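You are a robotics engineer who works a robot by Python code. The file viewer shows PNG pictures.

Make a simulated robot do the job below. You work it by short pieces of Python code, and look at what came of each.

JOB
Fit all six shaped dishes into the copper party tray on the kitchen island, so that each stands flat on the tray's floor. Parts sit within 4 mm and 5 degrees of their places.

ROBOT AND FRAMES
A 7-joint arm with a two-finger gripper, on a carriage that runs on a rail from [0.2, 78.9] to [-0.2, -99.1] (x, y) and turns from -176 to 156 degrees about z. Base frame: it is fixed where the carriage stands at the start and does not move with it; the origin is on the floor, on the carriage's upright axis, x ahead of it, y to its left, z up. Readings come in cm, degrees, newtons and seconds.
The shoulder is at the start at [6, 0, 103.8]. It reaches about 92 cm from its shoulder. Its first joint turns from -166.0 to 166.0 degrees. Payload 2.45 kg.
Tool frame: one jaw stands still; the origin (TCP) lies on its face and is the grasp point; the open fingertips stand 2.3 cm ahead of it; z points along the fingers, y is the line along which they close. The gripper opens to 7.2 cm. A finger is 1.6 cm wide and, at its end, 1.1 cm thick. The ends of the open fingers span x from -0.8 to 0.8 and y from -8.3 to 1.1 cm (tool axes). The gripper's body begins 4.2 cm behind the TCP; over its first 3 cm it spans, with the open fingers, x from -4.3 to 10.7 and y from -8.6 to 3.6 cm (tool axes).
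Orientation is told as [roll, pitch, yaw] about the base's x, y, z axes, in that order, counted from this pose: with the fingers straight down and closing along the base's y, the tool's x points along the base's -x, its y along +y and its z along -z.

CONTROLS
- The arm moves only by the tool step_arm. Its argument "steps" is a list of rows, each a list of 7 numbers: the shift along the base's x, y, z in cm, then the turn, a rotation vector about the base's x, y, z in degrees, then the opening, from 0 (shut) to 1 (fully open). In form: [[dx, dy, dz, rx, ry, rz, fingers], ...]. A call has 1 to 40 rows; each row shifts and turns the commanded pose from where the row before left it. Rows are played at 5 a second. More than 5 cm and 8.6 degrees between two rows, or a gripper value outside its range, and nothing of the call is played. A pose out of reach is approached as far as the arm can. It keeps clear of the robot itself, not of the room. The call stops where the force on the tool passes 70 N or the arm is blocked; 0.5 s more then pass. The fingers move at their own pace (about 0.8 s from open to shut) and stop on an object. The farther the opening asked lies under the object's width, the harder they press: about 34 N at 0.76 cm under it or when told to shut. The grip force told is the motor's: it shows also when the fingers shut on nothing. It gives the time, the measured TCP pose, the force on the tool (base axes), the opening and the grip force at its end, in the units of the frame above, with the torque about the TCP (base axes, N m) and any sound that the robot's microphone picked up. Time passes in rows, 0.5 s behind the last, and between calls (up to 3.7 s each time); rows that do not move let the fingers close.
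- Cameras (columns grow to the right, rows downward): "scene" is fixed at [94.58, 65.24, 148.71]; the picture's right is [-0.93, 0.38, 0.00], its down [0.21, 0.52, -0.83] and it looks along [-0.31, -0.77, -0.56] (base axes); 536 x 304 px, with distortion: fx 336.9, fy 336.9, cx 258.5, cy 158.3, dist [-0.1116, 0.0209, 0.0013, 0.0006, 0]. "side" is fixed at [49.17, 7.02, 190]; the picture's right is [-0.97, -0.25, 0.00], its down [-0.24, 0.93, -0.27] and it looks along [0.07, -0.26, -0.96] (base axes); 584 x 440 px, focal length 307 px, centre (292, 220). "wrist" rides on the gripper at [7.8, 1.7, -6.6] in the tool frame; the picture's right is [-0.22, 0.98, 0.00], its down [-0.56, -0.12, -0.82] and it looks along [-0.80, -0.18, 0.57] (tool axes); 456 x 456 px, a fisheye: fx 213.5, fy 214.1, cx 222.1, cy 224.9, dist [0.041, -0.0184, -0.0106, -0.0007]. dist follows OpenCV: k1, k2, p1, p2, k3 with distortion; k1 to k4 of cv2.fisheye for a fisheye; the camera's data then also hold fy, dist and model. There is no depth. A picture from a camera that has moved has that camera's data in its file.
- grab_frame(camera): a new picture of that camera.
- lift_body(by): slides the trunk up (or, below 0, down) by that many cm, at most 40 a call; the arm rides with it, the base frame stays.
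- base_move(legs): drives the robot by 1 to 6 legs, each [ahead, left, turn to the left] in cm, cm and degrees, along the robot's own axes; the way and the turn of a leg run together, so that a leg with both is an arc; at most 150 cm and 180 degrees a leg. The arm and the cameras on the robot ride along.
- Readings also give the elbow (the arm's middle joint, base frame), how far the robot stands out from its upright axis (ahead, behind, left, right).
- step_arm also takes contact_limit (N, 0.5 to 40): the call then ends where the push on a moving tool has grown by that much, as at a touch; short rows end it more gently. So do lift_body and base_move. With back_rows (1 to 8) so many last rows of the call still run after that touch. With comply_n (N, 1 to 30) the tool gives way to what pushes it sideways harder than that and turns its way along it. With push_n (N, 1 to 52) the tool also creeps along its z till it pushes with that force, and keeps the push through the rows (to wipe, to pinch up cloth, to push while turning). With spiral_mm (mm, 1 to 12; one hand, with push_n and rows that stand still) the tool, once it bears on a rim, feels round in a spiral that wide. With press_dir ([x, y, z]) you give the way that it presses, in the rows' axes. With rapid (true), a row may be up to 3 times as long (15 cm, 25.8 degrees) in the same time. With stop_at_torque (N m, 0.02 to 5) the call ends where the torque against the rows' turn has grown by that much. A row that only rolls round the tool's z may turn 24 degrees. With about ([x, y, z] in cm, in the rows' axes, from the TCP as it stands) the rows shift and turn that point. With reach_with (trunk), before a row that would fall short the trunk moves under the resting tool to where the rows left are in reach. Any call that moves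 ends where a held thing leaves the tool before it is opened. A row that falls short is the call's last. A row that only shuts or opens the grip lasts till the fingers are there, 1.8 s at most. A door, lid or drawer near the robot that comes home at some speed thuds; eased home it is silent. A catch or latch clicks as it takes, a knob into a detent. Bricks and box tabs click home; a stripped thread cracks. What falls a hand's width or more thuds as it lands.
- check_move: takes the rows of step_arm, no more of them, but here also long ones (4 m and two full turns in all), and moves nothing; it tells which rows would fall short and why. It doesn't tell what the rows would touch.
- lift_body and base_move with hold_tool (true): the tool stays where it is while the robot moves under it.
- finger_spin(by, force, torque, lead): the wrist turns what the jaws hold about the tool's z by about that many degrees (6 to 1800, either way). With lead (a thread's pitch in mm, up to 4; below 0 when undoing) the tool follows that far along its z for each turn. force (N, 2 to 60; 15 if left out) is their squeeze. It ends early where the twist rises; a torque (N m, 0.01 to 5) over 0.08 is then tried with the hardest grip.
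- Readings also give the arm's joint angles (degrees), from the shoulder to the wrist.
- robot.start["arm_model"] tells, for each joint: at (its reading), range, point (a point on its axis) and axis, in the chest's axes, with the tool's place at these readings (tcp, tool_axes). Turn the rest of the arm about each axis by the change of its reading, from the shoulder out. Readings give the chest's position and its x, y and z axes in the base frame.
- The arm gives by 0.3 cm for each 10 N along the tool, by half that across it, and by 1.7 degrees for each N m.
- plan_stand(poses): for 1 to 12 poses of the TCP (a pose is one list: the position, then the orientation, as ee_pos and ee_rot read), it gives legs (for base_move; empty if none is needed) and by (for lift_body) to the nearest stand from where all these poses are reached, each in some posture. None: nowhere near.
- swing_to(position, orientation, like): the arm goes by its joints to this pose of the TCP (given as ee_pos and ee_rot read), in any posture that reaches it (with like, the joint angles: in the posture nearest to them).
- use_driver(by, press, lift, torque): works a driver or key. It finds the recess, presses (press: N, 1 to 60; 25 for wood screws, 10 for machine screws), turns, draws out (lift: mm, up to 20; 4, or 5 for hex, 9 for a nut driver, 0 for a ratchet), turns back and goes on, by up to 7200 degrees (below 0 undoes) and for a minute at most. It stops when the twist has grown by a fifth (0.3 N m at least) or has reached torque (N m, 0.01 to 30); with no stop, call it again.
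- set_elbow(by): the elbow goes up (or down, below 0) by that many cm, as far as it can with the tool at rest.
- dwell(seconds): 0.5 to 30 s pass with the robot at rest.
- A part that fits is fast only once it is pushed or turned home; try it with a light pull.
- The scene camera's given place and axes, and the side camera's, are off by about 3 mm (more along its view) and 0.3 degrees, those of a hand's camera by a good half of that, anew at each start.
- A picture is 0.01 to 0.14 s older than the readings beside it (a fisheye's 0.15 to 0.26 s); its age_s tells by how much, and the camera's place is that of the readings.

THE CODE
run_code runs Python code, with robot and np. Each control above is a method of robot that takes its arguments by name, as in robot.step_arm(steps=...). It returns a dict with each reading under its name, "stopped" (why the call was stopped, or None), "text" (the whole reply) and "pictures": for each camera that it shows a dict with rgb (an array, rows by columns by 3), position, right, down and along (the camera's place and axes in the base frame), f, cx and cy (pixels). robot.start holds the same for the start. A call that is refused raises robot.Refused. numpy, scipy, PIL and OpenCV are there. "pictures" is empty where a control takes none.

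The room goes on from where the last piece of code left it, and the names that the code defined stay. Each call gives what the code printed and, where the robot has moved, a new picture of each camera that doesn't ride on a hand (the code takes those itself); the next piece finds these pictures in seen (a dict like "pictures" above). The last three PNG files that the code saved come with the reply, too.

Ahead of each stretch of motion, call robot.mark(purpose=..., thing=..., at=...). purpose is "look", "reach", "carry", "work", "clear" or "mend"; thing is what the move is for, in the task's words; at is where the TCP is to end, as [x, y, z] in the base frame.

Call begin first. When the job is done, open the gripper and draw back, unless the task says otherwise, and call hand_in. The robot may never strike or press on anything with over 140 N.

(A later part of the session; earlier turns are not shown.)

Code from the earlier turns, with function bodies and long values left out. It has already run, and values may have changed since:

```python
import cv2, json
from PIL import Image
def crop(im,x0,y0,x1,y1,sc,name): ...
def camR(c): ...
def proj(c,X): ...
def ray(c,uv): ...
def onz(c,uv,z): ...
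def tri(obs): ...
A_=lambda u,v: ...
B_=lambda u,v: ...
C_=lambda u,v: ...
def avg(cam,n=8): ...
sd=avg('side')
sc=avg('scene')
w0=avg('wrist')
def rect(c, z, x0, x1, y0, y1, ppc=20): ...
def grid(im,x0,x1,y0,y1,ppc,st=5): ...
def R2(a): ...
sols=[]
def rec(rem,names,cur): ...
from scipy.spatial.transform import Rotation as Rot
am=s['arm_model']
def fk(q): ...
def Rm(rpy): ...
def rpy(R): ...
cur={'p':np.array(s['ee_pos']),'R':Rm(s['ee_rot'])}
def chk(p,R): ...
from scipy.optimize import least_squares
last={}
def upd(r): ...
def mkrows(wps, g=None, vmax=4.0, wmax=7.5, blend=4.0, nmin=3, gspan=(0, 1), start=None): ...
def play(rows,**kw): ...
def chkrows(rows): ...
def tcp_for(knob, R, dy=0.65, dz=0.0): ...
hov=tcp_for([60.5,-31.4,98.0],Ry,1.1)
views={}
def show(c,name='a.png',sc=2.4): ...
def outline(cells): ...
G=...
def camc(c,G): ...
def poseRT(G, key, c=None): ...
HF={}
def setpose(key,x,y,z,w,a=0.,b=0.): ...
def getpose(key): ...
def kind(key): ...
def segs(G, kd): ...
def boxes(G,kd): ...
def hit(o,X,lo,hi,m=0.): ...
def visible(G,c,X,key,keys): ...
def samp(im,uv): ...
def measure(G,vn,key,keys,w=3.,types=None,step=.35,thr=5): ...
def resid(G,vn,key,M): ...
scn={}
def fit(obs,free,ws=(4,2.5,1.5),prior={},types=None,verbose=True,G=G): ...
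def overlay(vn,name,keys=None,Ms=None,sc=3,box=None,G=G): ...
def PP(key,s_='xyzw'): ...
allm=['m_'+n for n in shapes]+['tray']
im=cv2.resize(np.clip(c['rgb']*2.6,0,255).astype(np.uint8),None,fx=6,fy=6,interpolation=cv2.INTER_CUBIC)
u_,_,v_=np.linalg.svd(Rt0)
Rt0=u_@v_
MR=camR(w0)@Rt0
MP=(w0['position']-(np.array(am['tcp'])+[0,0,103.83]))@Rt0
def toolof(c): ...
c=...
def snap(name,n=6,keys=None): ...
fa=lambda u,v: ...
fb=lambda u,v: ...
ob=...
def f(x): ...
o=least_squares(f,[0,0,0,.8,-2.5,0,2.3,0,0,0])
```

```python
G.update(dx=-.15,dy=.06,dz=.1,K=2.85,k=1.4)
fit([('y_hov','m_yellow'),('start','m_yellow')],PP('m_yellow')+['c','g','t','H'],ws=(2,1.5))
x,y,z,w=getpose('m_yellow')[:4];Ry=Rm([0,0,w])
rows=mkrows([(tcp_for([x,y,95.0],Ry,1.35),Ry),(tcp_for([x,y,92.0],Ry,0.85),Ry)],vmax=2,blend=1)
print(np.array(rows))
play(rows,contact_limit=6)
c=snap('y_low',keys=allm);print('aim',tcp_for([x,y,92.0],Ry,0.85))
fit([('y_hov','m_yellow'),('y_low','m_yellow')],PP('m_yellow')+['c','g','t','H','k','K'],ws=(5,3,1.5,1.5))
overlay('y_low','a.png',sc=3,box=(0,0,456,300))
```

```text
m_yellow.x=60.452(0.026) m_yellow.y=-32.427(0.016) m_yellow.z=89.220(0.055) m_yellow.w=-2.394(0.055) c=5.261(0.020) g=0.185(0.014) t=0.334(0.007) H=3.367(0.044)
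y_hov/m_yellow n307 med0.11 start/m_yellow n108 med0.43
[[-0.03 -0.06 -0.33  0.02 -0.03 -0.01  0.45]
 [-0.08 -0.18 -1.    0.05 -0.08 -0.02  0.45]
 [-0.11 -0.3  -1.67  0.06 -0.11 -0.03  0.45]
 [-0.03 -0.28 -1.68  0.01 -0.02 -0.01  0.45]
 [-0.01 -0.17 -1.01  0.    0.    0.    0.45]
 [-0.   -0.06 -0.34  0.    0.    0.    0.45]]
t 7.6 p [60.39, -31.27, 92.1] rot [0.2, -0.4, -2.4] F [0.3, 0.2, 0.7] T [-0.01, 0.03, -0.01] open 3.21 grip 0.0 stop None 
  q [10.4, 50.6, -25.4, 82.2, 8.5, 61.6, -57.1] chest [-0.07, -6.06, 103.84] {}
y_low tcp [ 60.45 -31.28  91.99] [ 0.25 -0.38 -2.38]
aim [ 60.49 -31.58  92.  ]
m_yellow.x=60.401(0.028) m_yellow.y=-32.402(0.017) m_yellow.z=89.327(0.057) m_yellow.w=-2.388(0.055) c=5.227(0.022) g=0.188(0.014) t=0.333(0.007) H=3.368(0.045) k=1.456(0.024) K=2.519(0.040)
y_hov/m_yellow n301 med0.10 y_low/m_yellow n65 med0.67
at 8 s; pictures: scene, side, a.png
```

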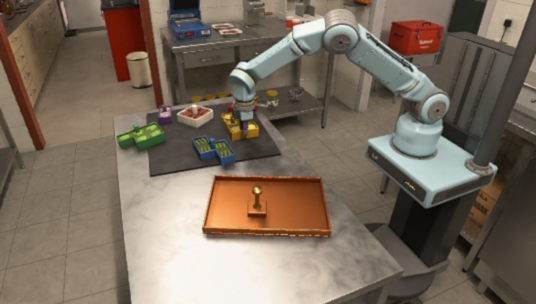

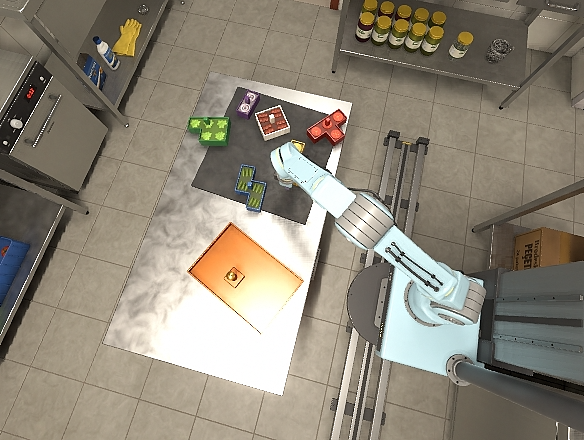

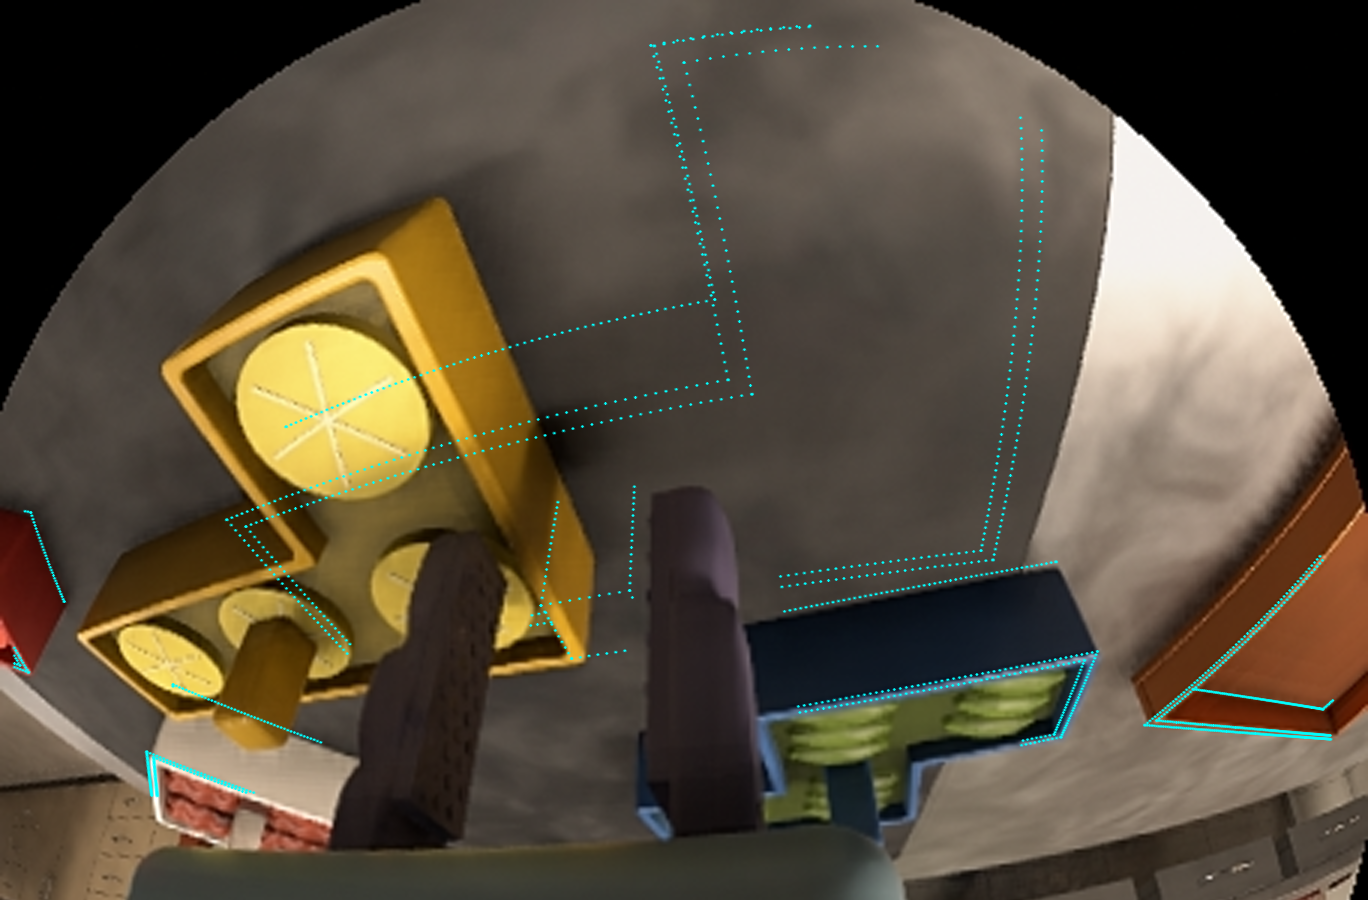

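```python
print(last['text'])
c=snap('y_low2',keys=allm)
print('diff',np.abs(views['y_low2']['rgb']-views['y_low']['rgb']).max(), np.abs(views['y_low2']['rgb']-views['y_low']['rgb']).mean())
Image.fromarray(grid(rect(camc(c,G),89.3,50,74,-56,-28,36),50,74,-56,-28,36,1)).save('a.png')
sc2=avg('scene');sd2=avg('side')
crop(np.clip(sc2['rgb'],0,255).astype(np.uint8),105,60,345,250,5,'b.png')
crop(np.clip(sd2['rgb'],0,255).astype(np.uint8),175,75,365,225,6,'c.png')
```

```text
time: 7.6
ee_pos: [60.39, -31.27, 92.1]
ee_rot: [0.2, -0.4, -2.4]
ft_force: [0.3, 0.2, 0.7]
torque: [-0.01, 0.03, -0.01]
opening: 3.21
grip_force: 0.0
joint angles: [10.4, 50.6, -25.4, 82.2, 8.5, 61.6, -57.1]
elbow: [38.64, -13.46, 126.8]
joints allow a turn about the tool's z of: [310.0, -160.0]
trunk travel left (down, up): [-52.1, 6.9]
robot x, y, heading: [-0.22, -5.83, 0.0]
stands out: [66.7, 22.8, 105.9, 114.1]
chest position: [-0.07, -6.06, 103.84]
chest axes: [[1.0, 0.0, 0.0001], [0.0, 1.0, -0.0001], [-0.0001, 0.0001, 1.0]]
y_low2 tcp [ 60.45 -31.28  91.99] [ 0.25 -0.38 -2.38]
diff 7.5 1.7953854
at 8 s; pictures: a.png, b.png, c.png
```

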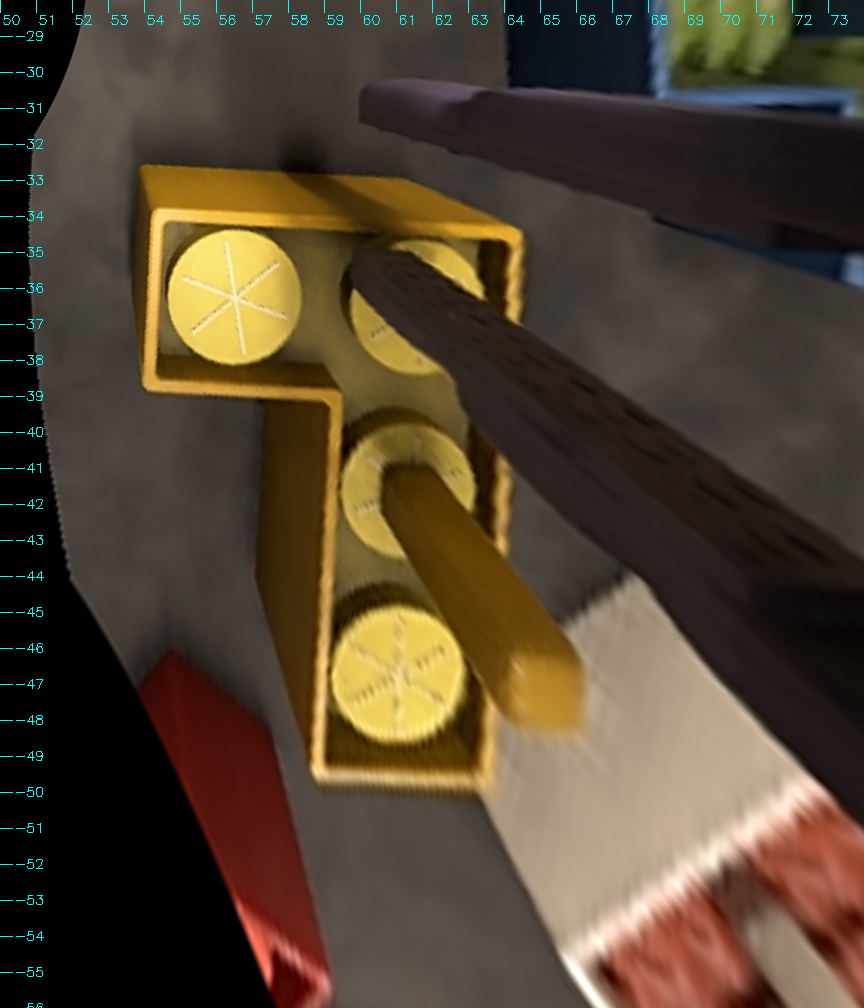

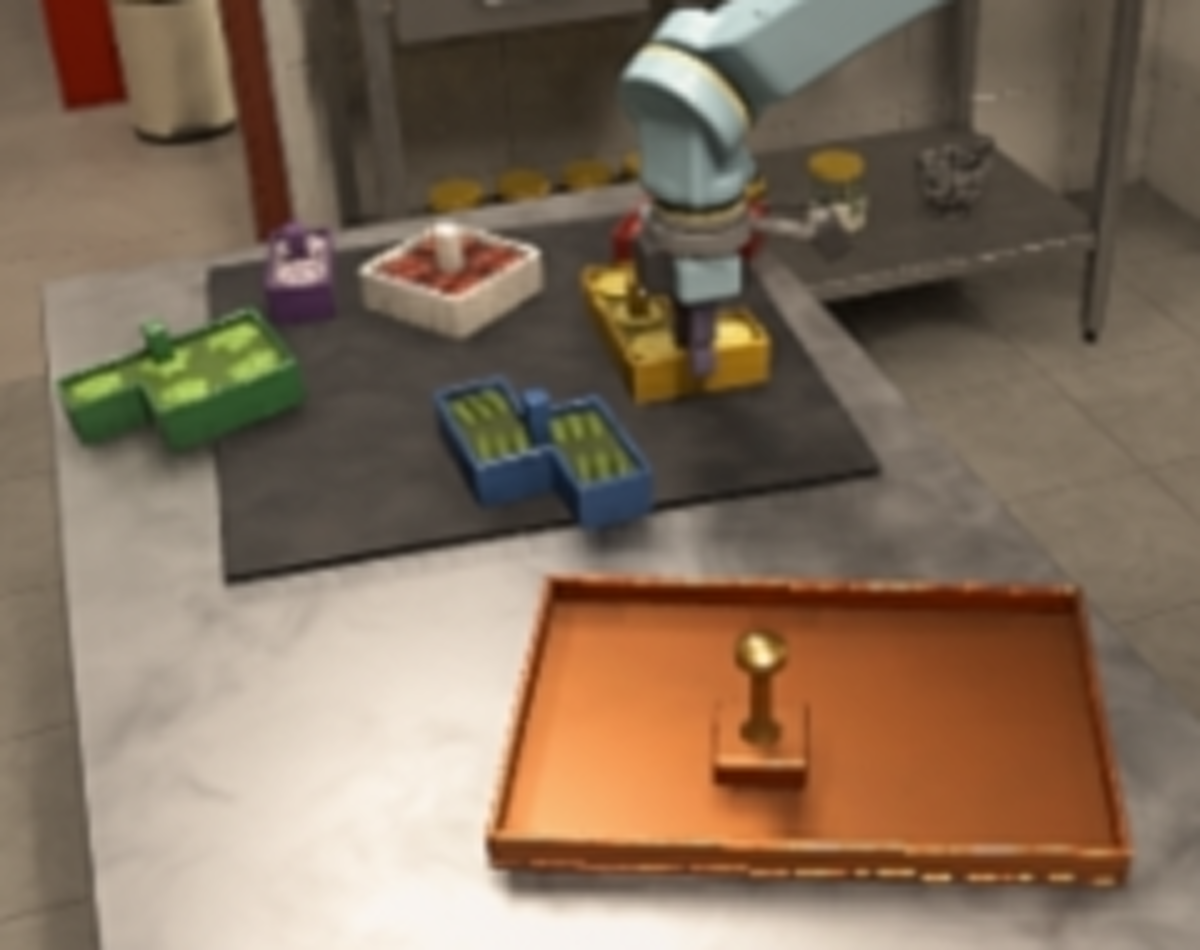

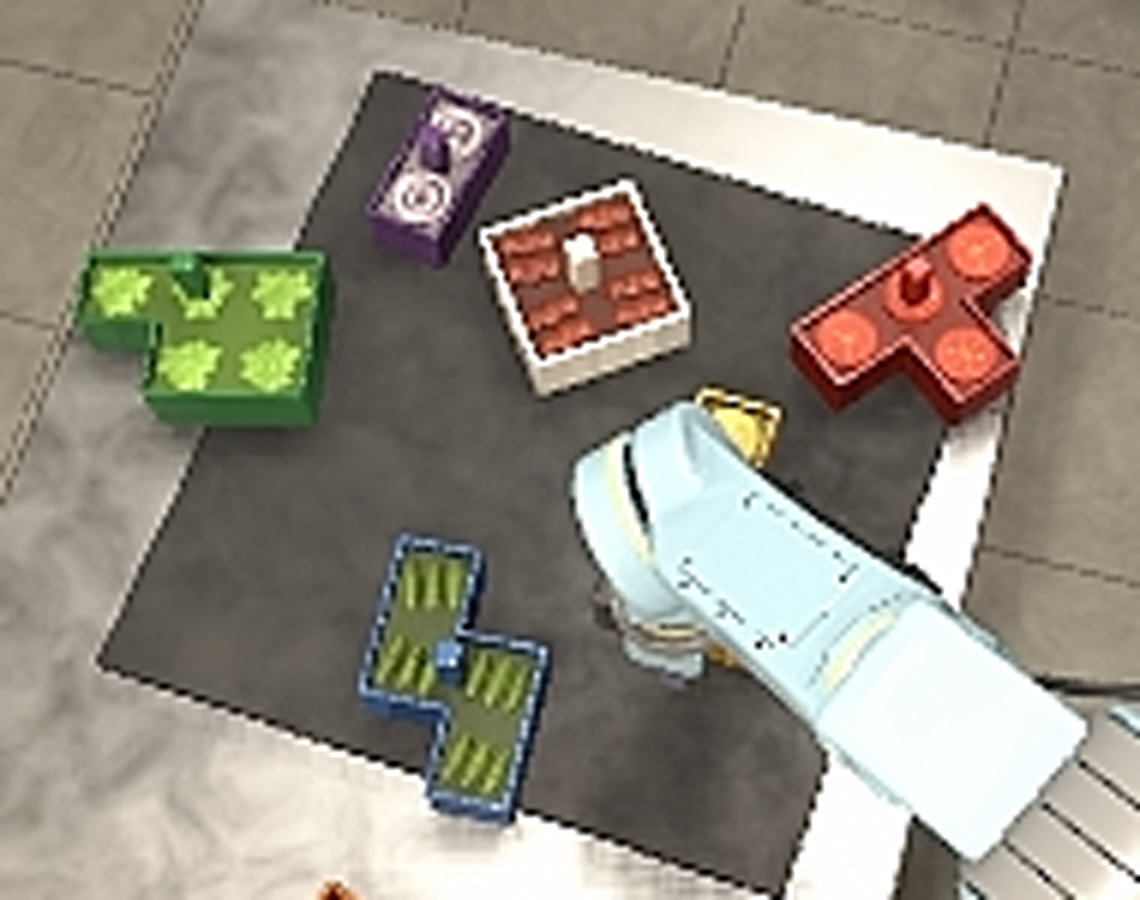

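```python
setpose('n_yellow',61.45,-41.95,89.25,-2.5)
allm=['n_yellow']+allm[1:];scn['y_low']=scn['y_low2']=allm
G.update(K=2.85,k=1.4,c=5.25)
fit([('y_low','n_yellow')],PP('n_yellow')+['H','k','K'],ws=(5,3,1.5,1.5))
overlay('y_low','a.png',sc=3,box=(0,0,456,300))
x,y,z,w=getpose('n_yellow')[:4];Ry=Rm([0,0,w])
aim=tcp_for([x,y,92.0],Ry,0.85)
robot.mark(purpose='mend',thing='yellow dish',at=[float(v) for v in aim])
p0=cur['p'].copy()
rows=mkrows([(p0+[0,-.5,4.0],Ry),(tcp_for([x,y,96.0],Ry,1.35),Ry),(tcp_for([x,y,93.5],Ry,1.25),Ry),(aim,Ry)],vmax=2.6,blend=1.2)
print(np.cumsum(np.array(rows)[:,:3],0)+p0)
```

```text
n_yellow.x=61.554(0.010) n_yellow.y=-41.960(0.010) n_yellow.z=89.332(0.014) n_yellow.w=-3.156(0.068) H=3.351(0.025) k=1.411(0.023) K=2.658(0.019)
y_low/n_yellow n279 med0.11
[[ 60.45 -31.33  92.39]
 [ 60.45 -31.48  93.6 ]
 [ 60.47 -31.86  95.46]
 [ 60.72 -33.8   95.99]
 [ 61.04 -36.21  96.  ]
 [ 61.36 -38.61  96.  ]
 [ 61.61 -40.49  95.45]
 [ 61.62 -40.77  93.58]
 [ 61.61 -41.01  92.39]
 [ 61.6  -41.11  92.  ]]
at 8 s; pictures: a.png
```

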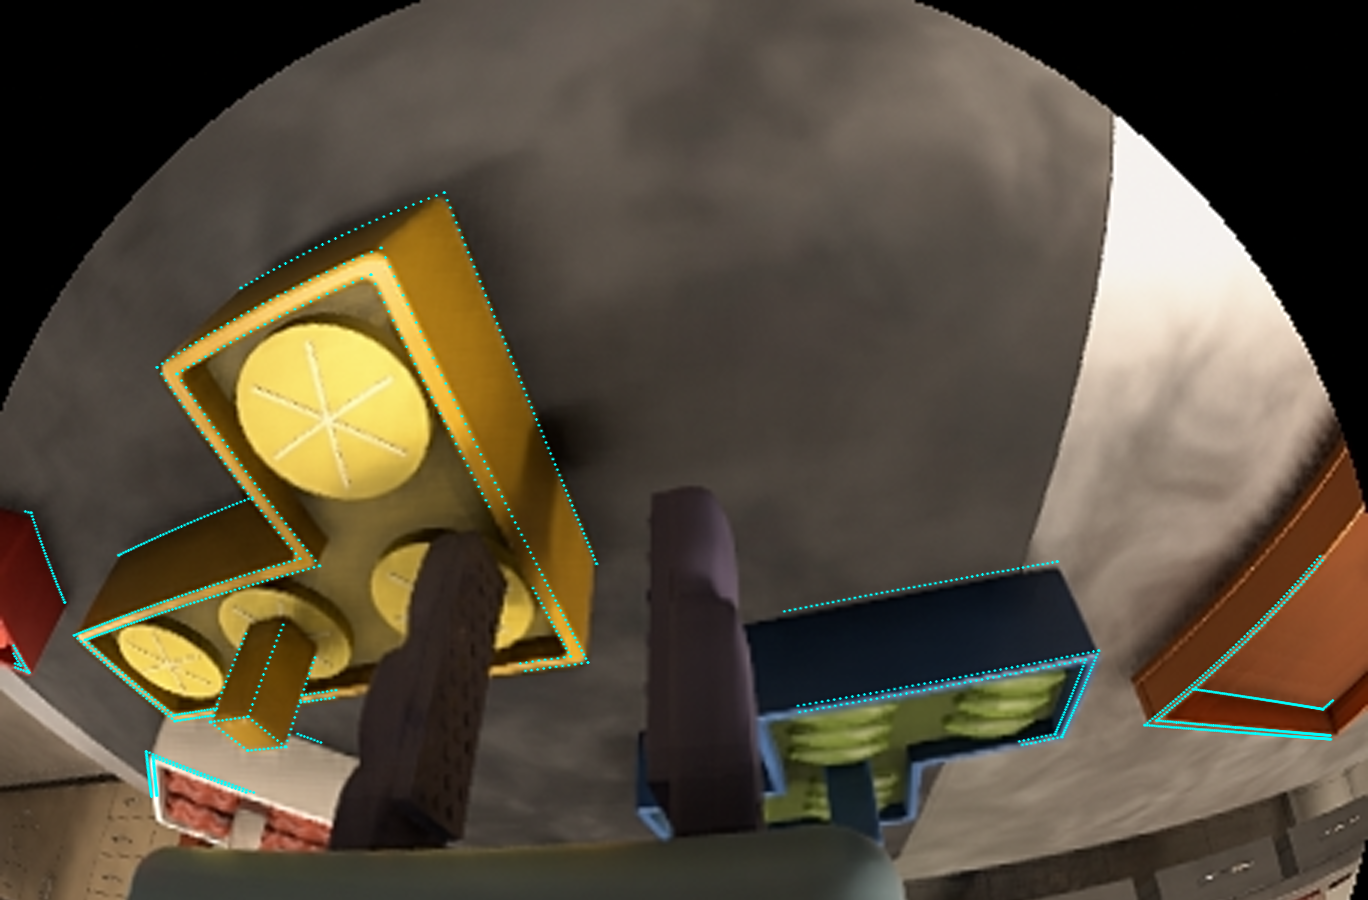

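```python
rows=mkrows([(p0+[0,-.5,4.0],Ry),(tcp_for([x,y,96.0],Ry,1.35),Ry),(tcp_for([x,y,95.3],Ry,1.35),Ry)],vmax=3.2,blend=1.0)
play(rows)
c=snap('y_hov2',keys=allm)
Ms=fit([('y_hov2','n_yellow')],PP('n_yellow'),ws=(6,3,1.5))
x2,y2,z2,w2=getpose('n_yellow')[:4]
if len(Ms[0][2])>180 and np.hypot(x2-x,y2-y)<.3:
    Ry=Rm([0,0,w2]);aim=tcp_for([x2,y2,92.0],Ry,0.8)
    play(mkrows([(aim,Ry)],vmax=2),contact_limit=6)
    c=snap('y_low3',keys=allm);print('aim',aim)
    fit([('y_low3','n_yellow')],PP('n_yellow'),ws=(6,3,1.5))
    overlay('y_low3','a.png',sc=3,box=(0,0,456,300))
else: overlay('y_hov2','a.png',sc=3,box=(0,0,456,300))
```

```text
t 9.6 p [61.5, -40.86, 95.3] rot [0.0, 0.2, -3.2] F [0.2, 0.3, -0.4] T [0.02, -0.01, -0.02] open 3.21 grip 0.1 stop None 
  q [20.5, 55.8, -25.0, 63.2, 0.6, 77.3, -63.5] chest [-0.07, -6.06, 103.84] {}
y_hov2 tcp [ 61.53 -40.72  95.34] [-0.06  0.29 -3.1 ]
n_yellow.x=61.571(0.006) n_yellow.y=-41.903(0.006) n_yellow.z=89.313(0.010) n_yellow.w=-3.081(0.055)
y_hov2/n_yellow n257 med0.12
t 11.3 p [61.63, -41.1, 91.96] rot [-0.3, -0.2, -3.3] F [0.2, 0.1, 0.6] T [0.01, 0.02, 0.02] open 3.21 grip 0.0 stop None 
  q [21.0, 58.1, -24.0, 64.4, 2.9, 72.5, -62.5] chest [-0.01, -5.85, 103.93] {}
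y_low3 tcp [ 61.62 -41.05  91.85] [-0.16 -0.19 -3.11]
aim [ 61.61 -41.1   92.  ]
n_yellow.x=61.620(0.007) n_yellow.y=-42.020(0.005) n_yellow.z=88.989(0.008) n_yellow.w=-3.044(0.059)
y_low3/n_yellow n230 med0.12
at 11 s; pictures: scene, side, a.png
```

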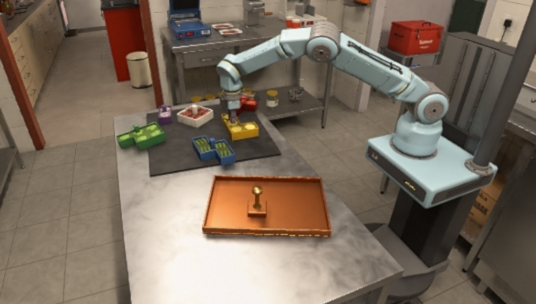

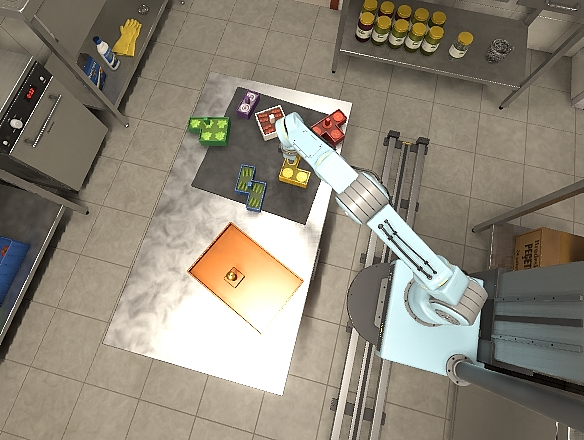

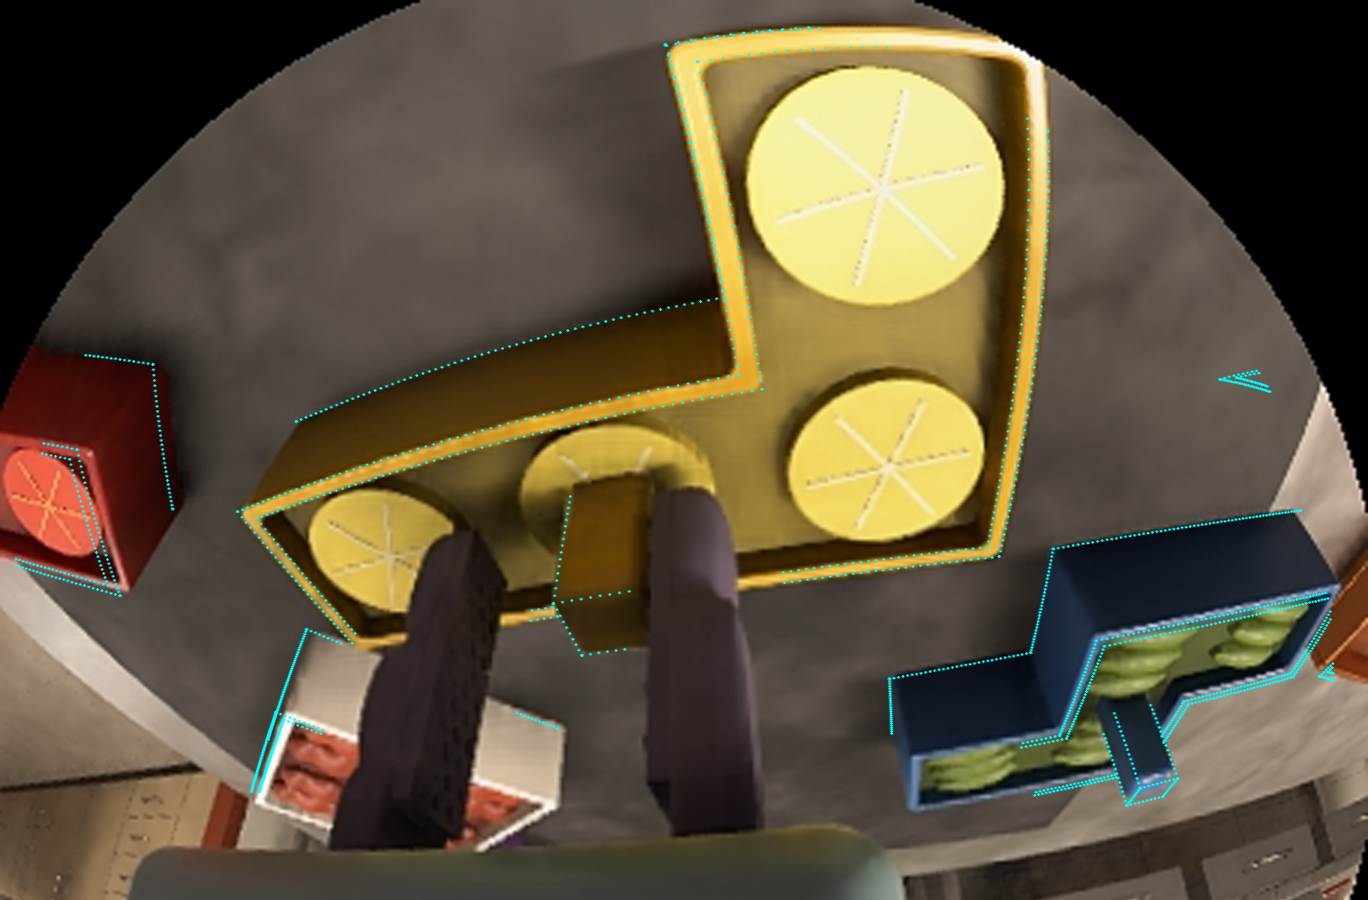

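```python
def close(dy=0.2):
    d=-cur['R'][:,1]*dy
    return play([[*map(float,d),0,0,0,0.25],[0,0,0,0,0,0,0.0],[0,0,0,0,0,0,0.0]])
def inhand(name,vn,Rlevel,init):
    # pose of the held dish in the levelled hand frame
    key='h_'+name;HF[key]=Rlevel
    c=views[vn];F=c['tR']@Rlevel.T;R,T=poseRT(G,init)
    e=Rot.from_matrix(F.T@R).as_euler('xyz',degrees=True);t=F.T@(T-c['tp']);setpose(key,*t,e[2],e[0],e[1]);return key
sol={n:v for n,(c_,v) in sols[0].items()}
def target(name,rot=None):
    r,(i,j)=sol[name];R,T=poseRT(G,'tray');r=r if rot is None else rot
    return T+R@np.array([(i-2.5)*G['c'],(j-1.5)*G['c'],0]),G['tray.w']+r
robot.mark(purpose='reach',thing='yellow dish',at=[float(v) for v in cur['p']])
r=close(0.2)
c=snap('y_grip');hk=inhand('yellow','y_grip',Ry,'n_yellow');scn['y_grip']=[hk]+allm[1:]
fit([('y_grip',hk)],PP(hk,'xyzwab'),ws=(6,3,1.5))
overlay('y_grip','a.png',sc=3,box=(0,0,456,300))
T,w=target('yellow');print(T,w)
if 0.9<r['opening']<1.7:
    Rt=Rm([0,0,w]);p0=cur['p'].copy();fin=tcp_for([T[0],T[1],92.0],Rt,0.7)
    robot.mark(purpose='carry',thing='yellow dish',at=[float(v) for v in fin])
    rows=mkrows([(p0+[0,0,7],Ry),([61.5,-28,103],Rm([0,0,15])),(fin+[0,0,11],Rt),(fin+[0,0,3.6],Rt)],blend=3)
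    print(len(rows),chkrows(rows));play(rows)
    c=snap('y_over',keys=[hk]+allm[1:])
    fit([('y_over',hk)],PP(hk,'xyzwab'),ws=(6,3,1.5))
    overlay('y_over','b.png',sc=3,box=(0,0,456,300));show(c,'c.png')
```

```text
t 12.2 p [61.62, -41.17, 91.93] rot [-0.3, -0.2, -3.3] F [0.7, -0.2, 2.8] T [0.14, 0.07, 0.0] open 1.53 grip 34.3 stop None 
  q [21.3, 58.3, -24.0, 63.9, 2.8, 72.8, -62.7] chest [-0.02, -5.84, 103.93] {}
y_grip tcp [ 61.6  -41.27  91.97] [-0.22 -0.16 -3.17]
h_yellow.x=-0.001(0.009) h_yellow.y=-0.913(0.008) h_yellow.z=-2.825(0.013) h_yellow.w=-2.958(0.070) h_yellow.a=1.129(0.099) h_yellow.b=0.645(0.134)
y_grip/h_yellow n227 med0.22
[62.36 11.94 87.78] 65.71433635137285
21 every row is in reach
t 16.8 p [61.67, 11.94, 95.57] rot [0.1, 0.0, 65.4] F [0.7, -0.1, -1.8] T [0.03, -0.02, 0.0] open 1.53 grip 34.4 stop None 
  q [-22.9, 43.6, -8.2, 84.8, -9.2, 60.9, -69.3] chest [-0.0, -5.84, 103.94] {}
y_over tcp [61.59 12.04 95.58] [ 0.08  0.02 65.56]
h_yellow.x=-0.002(0.008) h_yellow.y=-0.927(0.007) h_yellow.z=-2.855(0.011) h_yellow.w=-3.076(0.068) h_yellow.a=1.285(0.089) h_yellow.b=0.381(0.147)
y_over/h_yellow n226 med0.26
at 17 s; pictures: scene, side, a.png, b.png, c.png
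```

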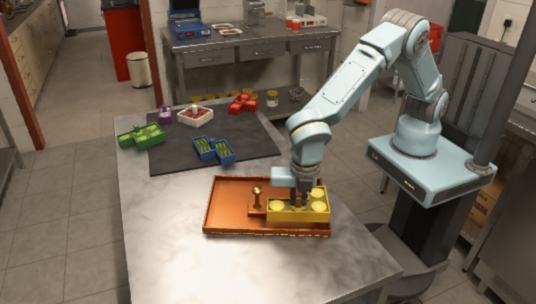

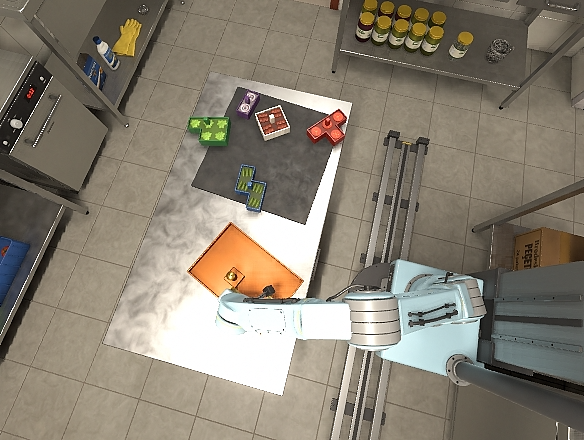

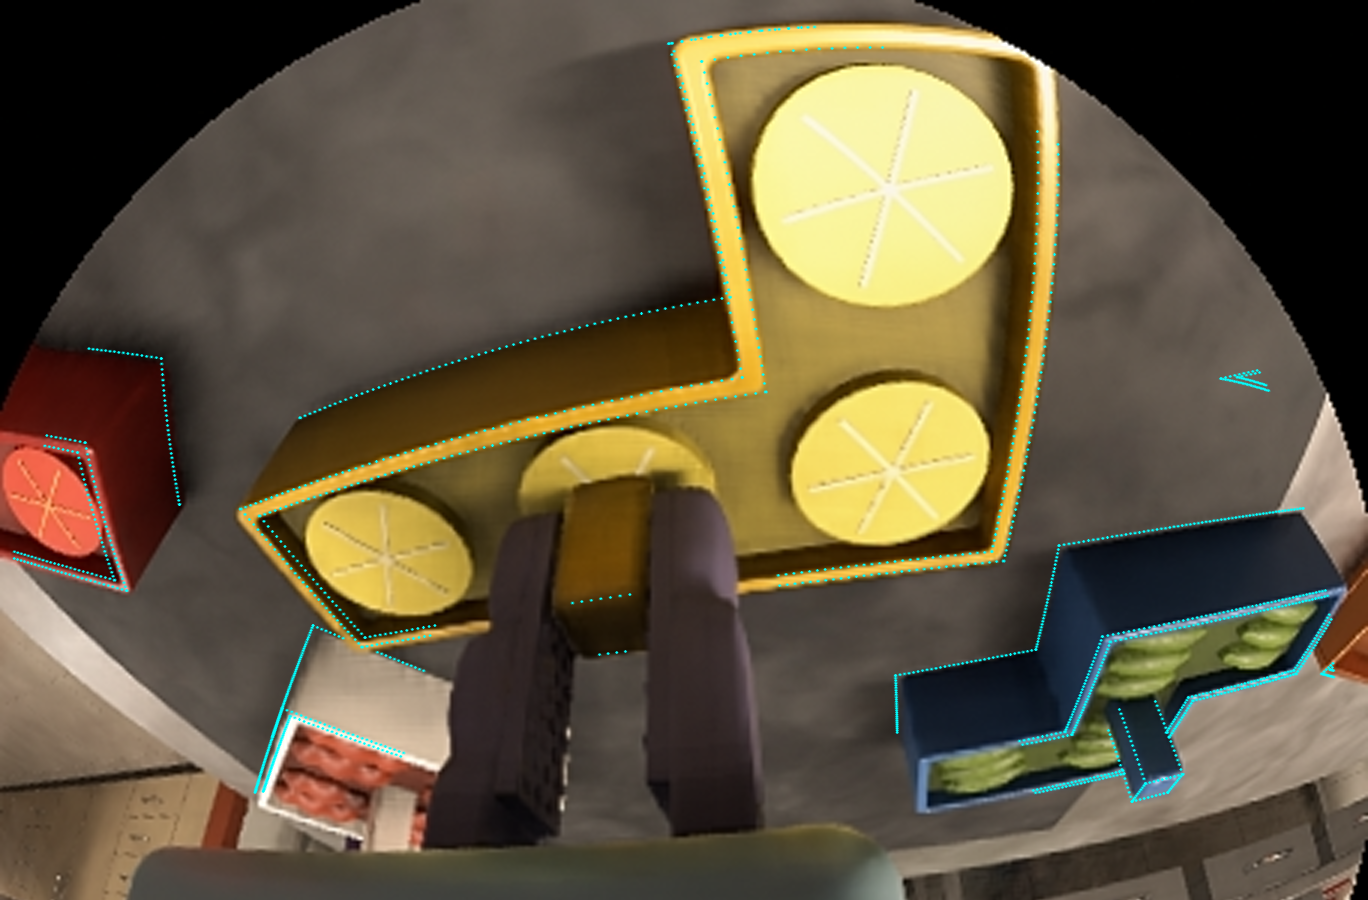

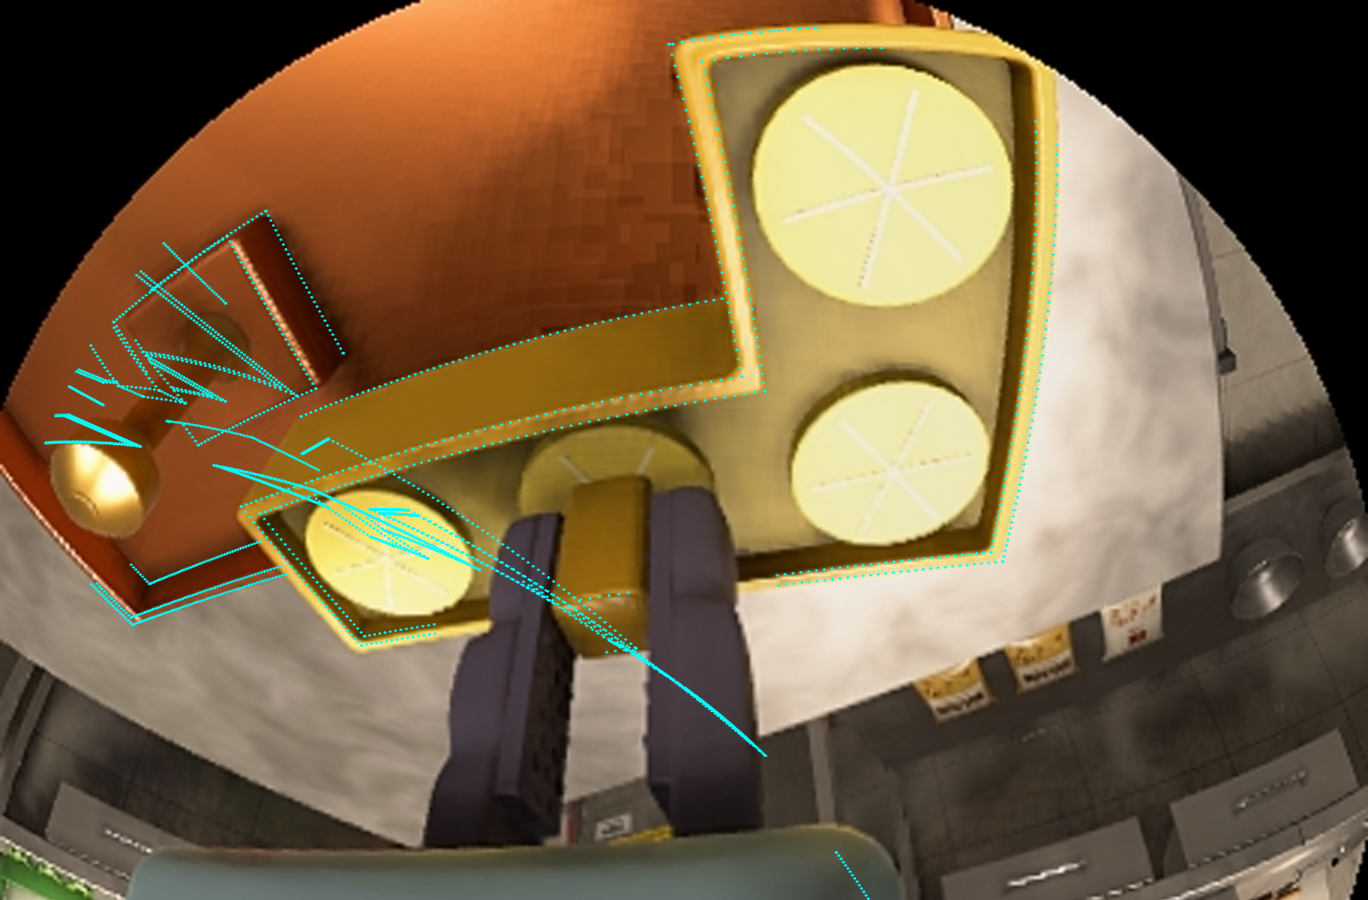

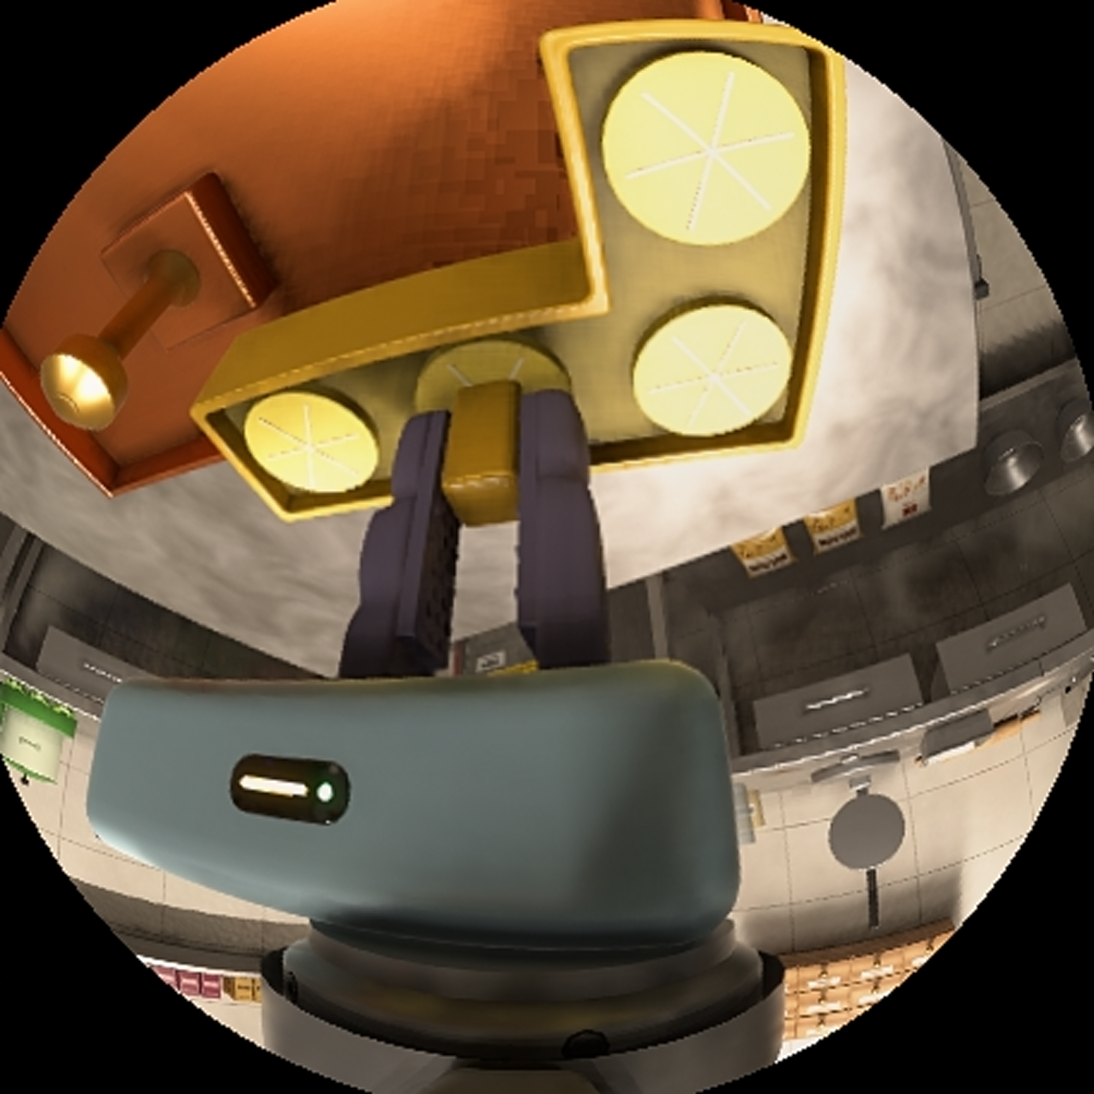

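```python
_vis=visible
def visible(G,c,X,key,keys):
    ok=_vis(G,c,X,key,keys);d=X-c['position'];d/=np.linalg.norm(d,axis=1,keepdims=True)
    return ok&(d@np.array(c['along'])>.45)
def mfit(vn,key,s_='xyzw',n=10,sig=dict(x=.15,y=.15,z=.2,w=.8,a=.6,b=.6),ws=(4,2.5,1.5),prior={},seed=0):
    rg=np.random.default_rng(seed);best=None
    for i in range(n):
        H=dict(G)
        if i:
            for k in s_:H[key+'.'+k]+=rg.normal()*sig[k]
        try:Ms=fit([(vn,key)],PP(key,s_),ws=ws,verbose=False,G=H,prior=prior)
        except Exception as e: continue
        if not Ms: continue
        M=Ms[0][2];r=resid(H,vn,key,M);sco=(np.exp(-.5*(r/.4)**2)*M[:,6]).sum()
        if best is None or sco>best[0]:best=(sco,H,len(M),np.median(abs(r)))
    G.update(best[1]);print(vn,key,getpose(key),'score %.0f n %d med %.2f'%(best[0],best[2],best[3]));return best[0]
mfit('y_over',hk,'xyzwab')
fit([('y_over',hk)],PP(hk,'xyzwab')+['g','t','H'],ws=(1.5,1.5))
c=camc(views['y_over'],G)
def rectf(c,key,z,x0,x1,y0,y1,ppc,gain=1,lines=True):
    R,T=poseRT(G,key,c)
    xs=np.arange(x0,x1,1/ppc)+.5/ppc; ys=np.arange(y1,y0,-1/ppc)-.5/ppc
    X,Y=np.meshgrid(xs,ys);W=np.stack([X.ravel(),Y.ravel(),np.full(X.size,z)],1)@R.T+T; uv=proj(c,W).astype(np.float32)
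    d=W-c['position'];uv[(d@np.array(c['along']))/np.linalg.norm(d,axis=1)<.4]=-10
    im=cv2.remap(c['rgb'].astype(np.float32),uv[:,0].reshape(X.shape),uv[:,1].reshape(X.shape),cv2.INTER_CUBIC)
    im=np.clip(im*gain,0,255).astype(np.uint8)
    return grid(im,x0,x1,y0,y1,ppc,2)
Image.fromarray(rectf(c,'tray',0,-19,19,-4,13,36,1.3)).save('b.png')
overlay('y_over','a.png',sc=3,box=(0,0,456,300))
Image.fromarray(np.vstack([rectf(sd,'tray',0,-19,19,-13,14,28),rectf(sc,'tray',0,-19,19,-13,14,28)])).save('c.png')
```

```text
y_over h_yellow [-0.07 -0.94 -2.71 -3.33  0.27  0.35] score 179 n 229 med 0.14
h_yellow.x=-0.029(0.014) h_yellow.y=-0.932(0.008) h_yellow.z=-2.761(0.016) h_yellow.w=-3.479(0.059) h_yellow.a=0.010(0.101) h_yellow.b=0.394(0.142) g=0.112(0.019) t=0.357(0.007) H=3.295(0.031)
y_over/h_yellow n234 med0.12
at 17 s; pictures: b.png, a.png, c.png
```

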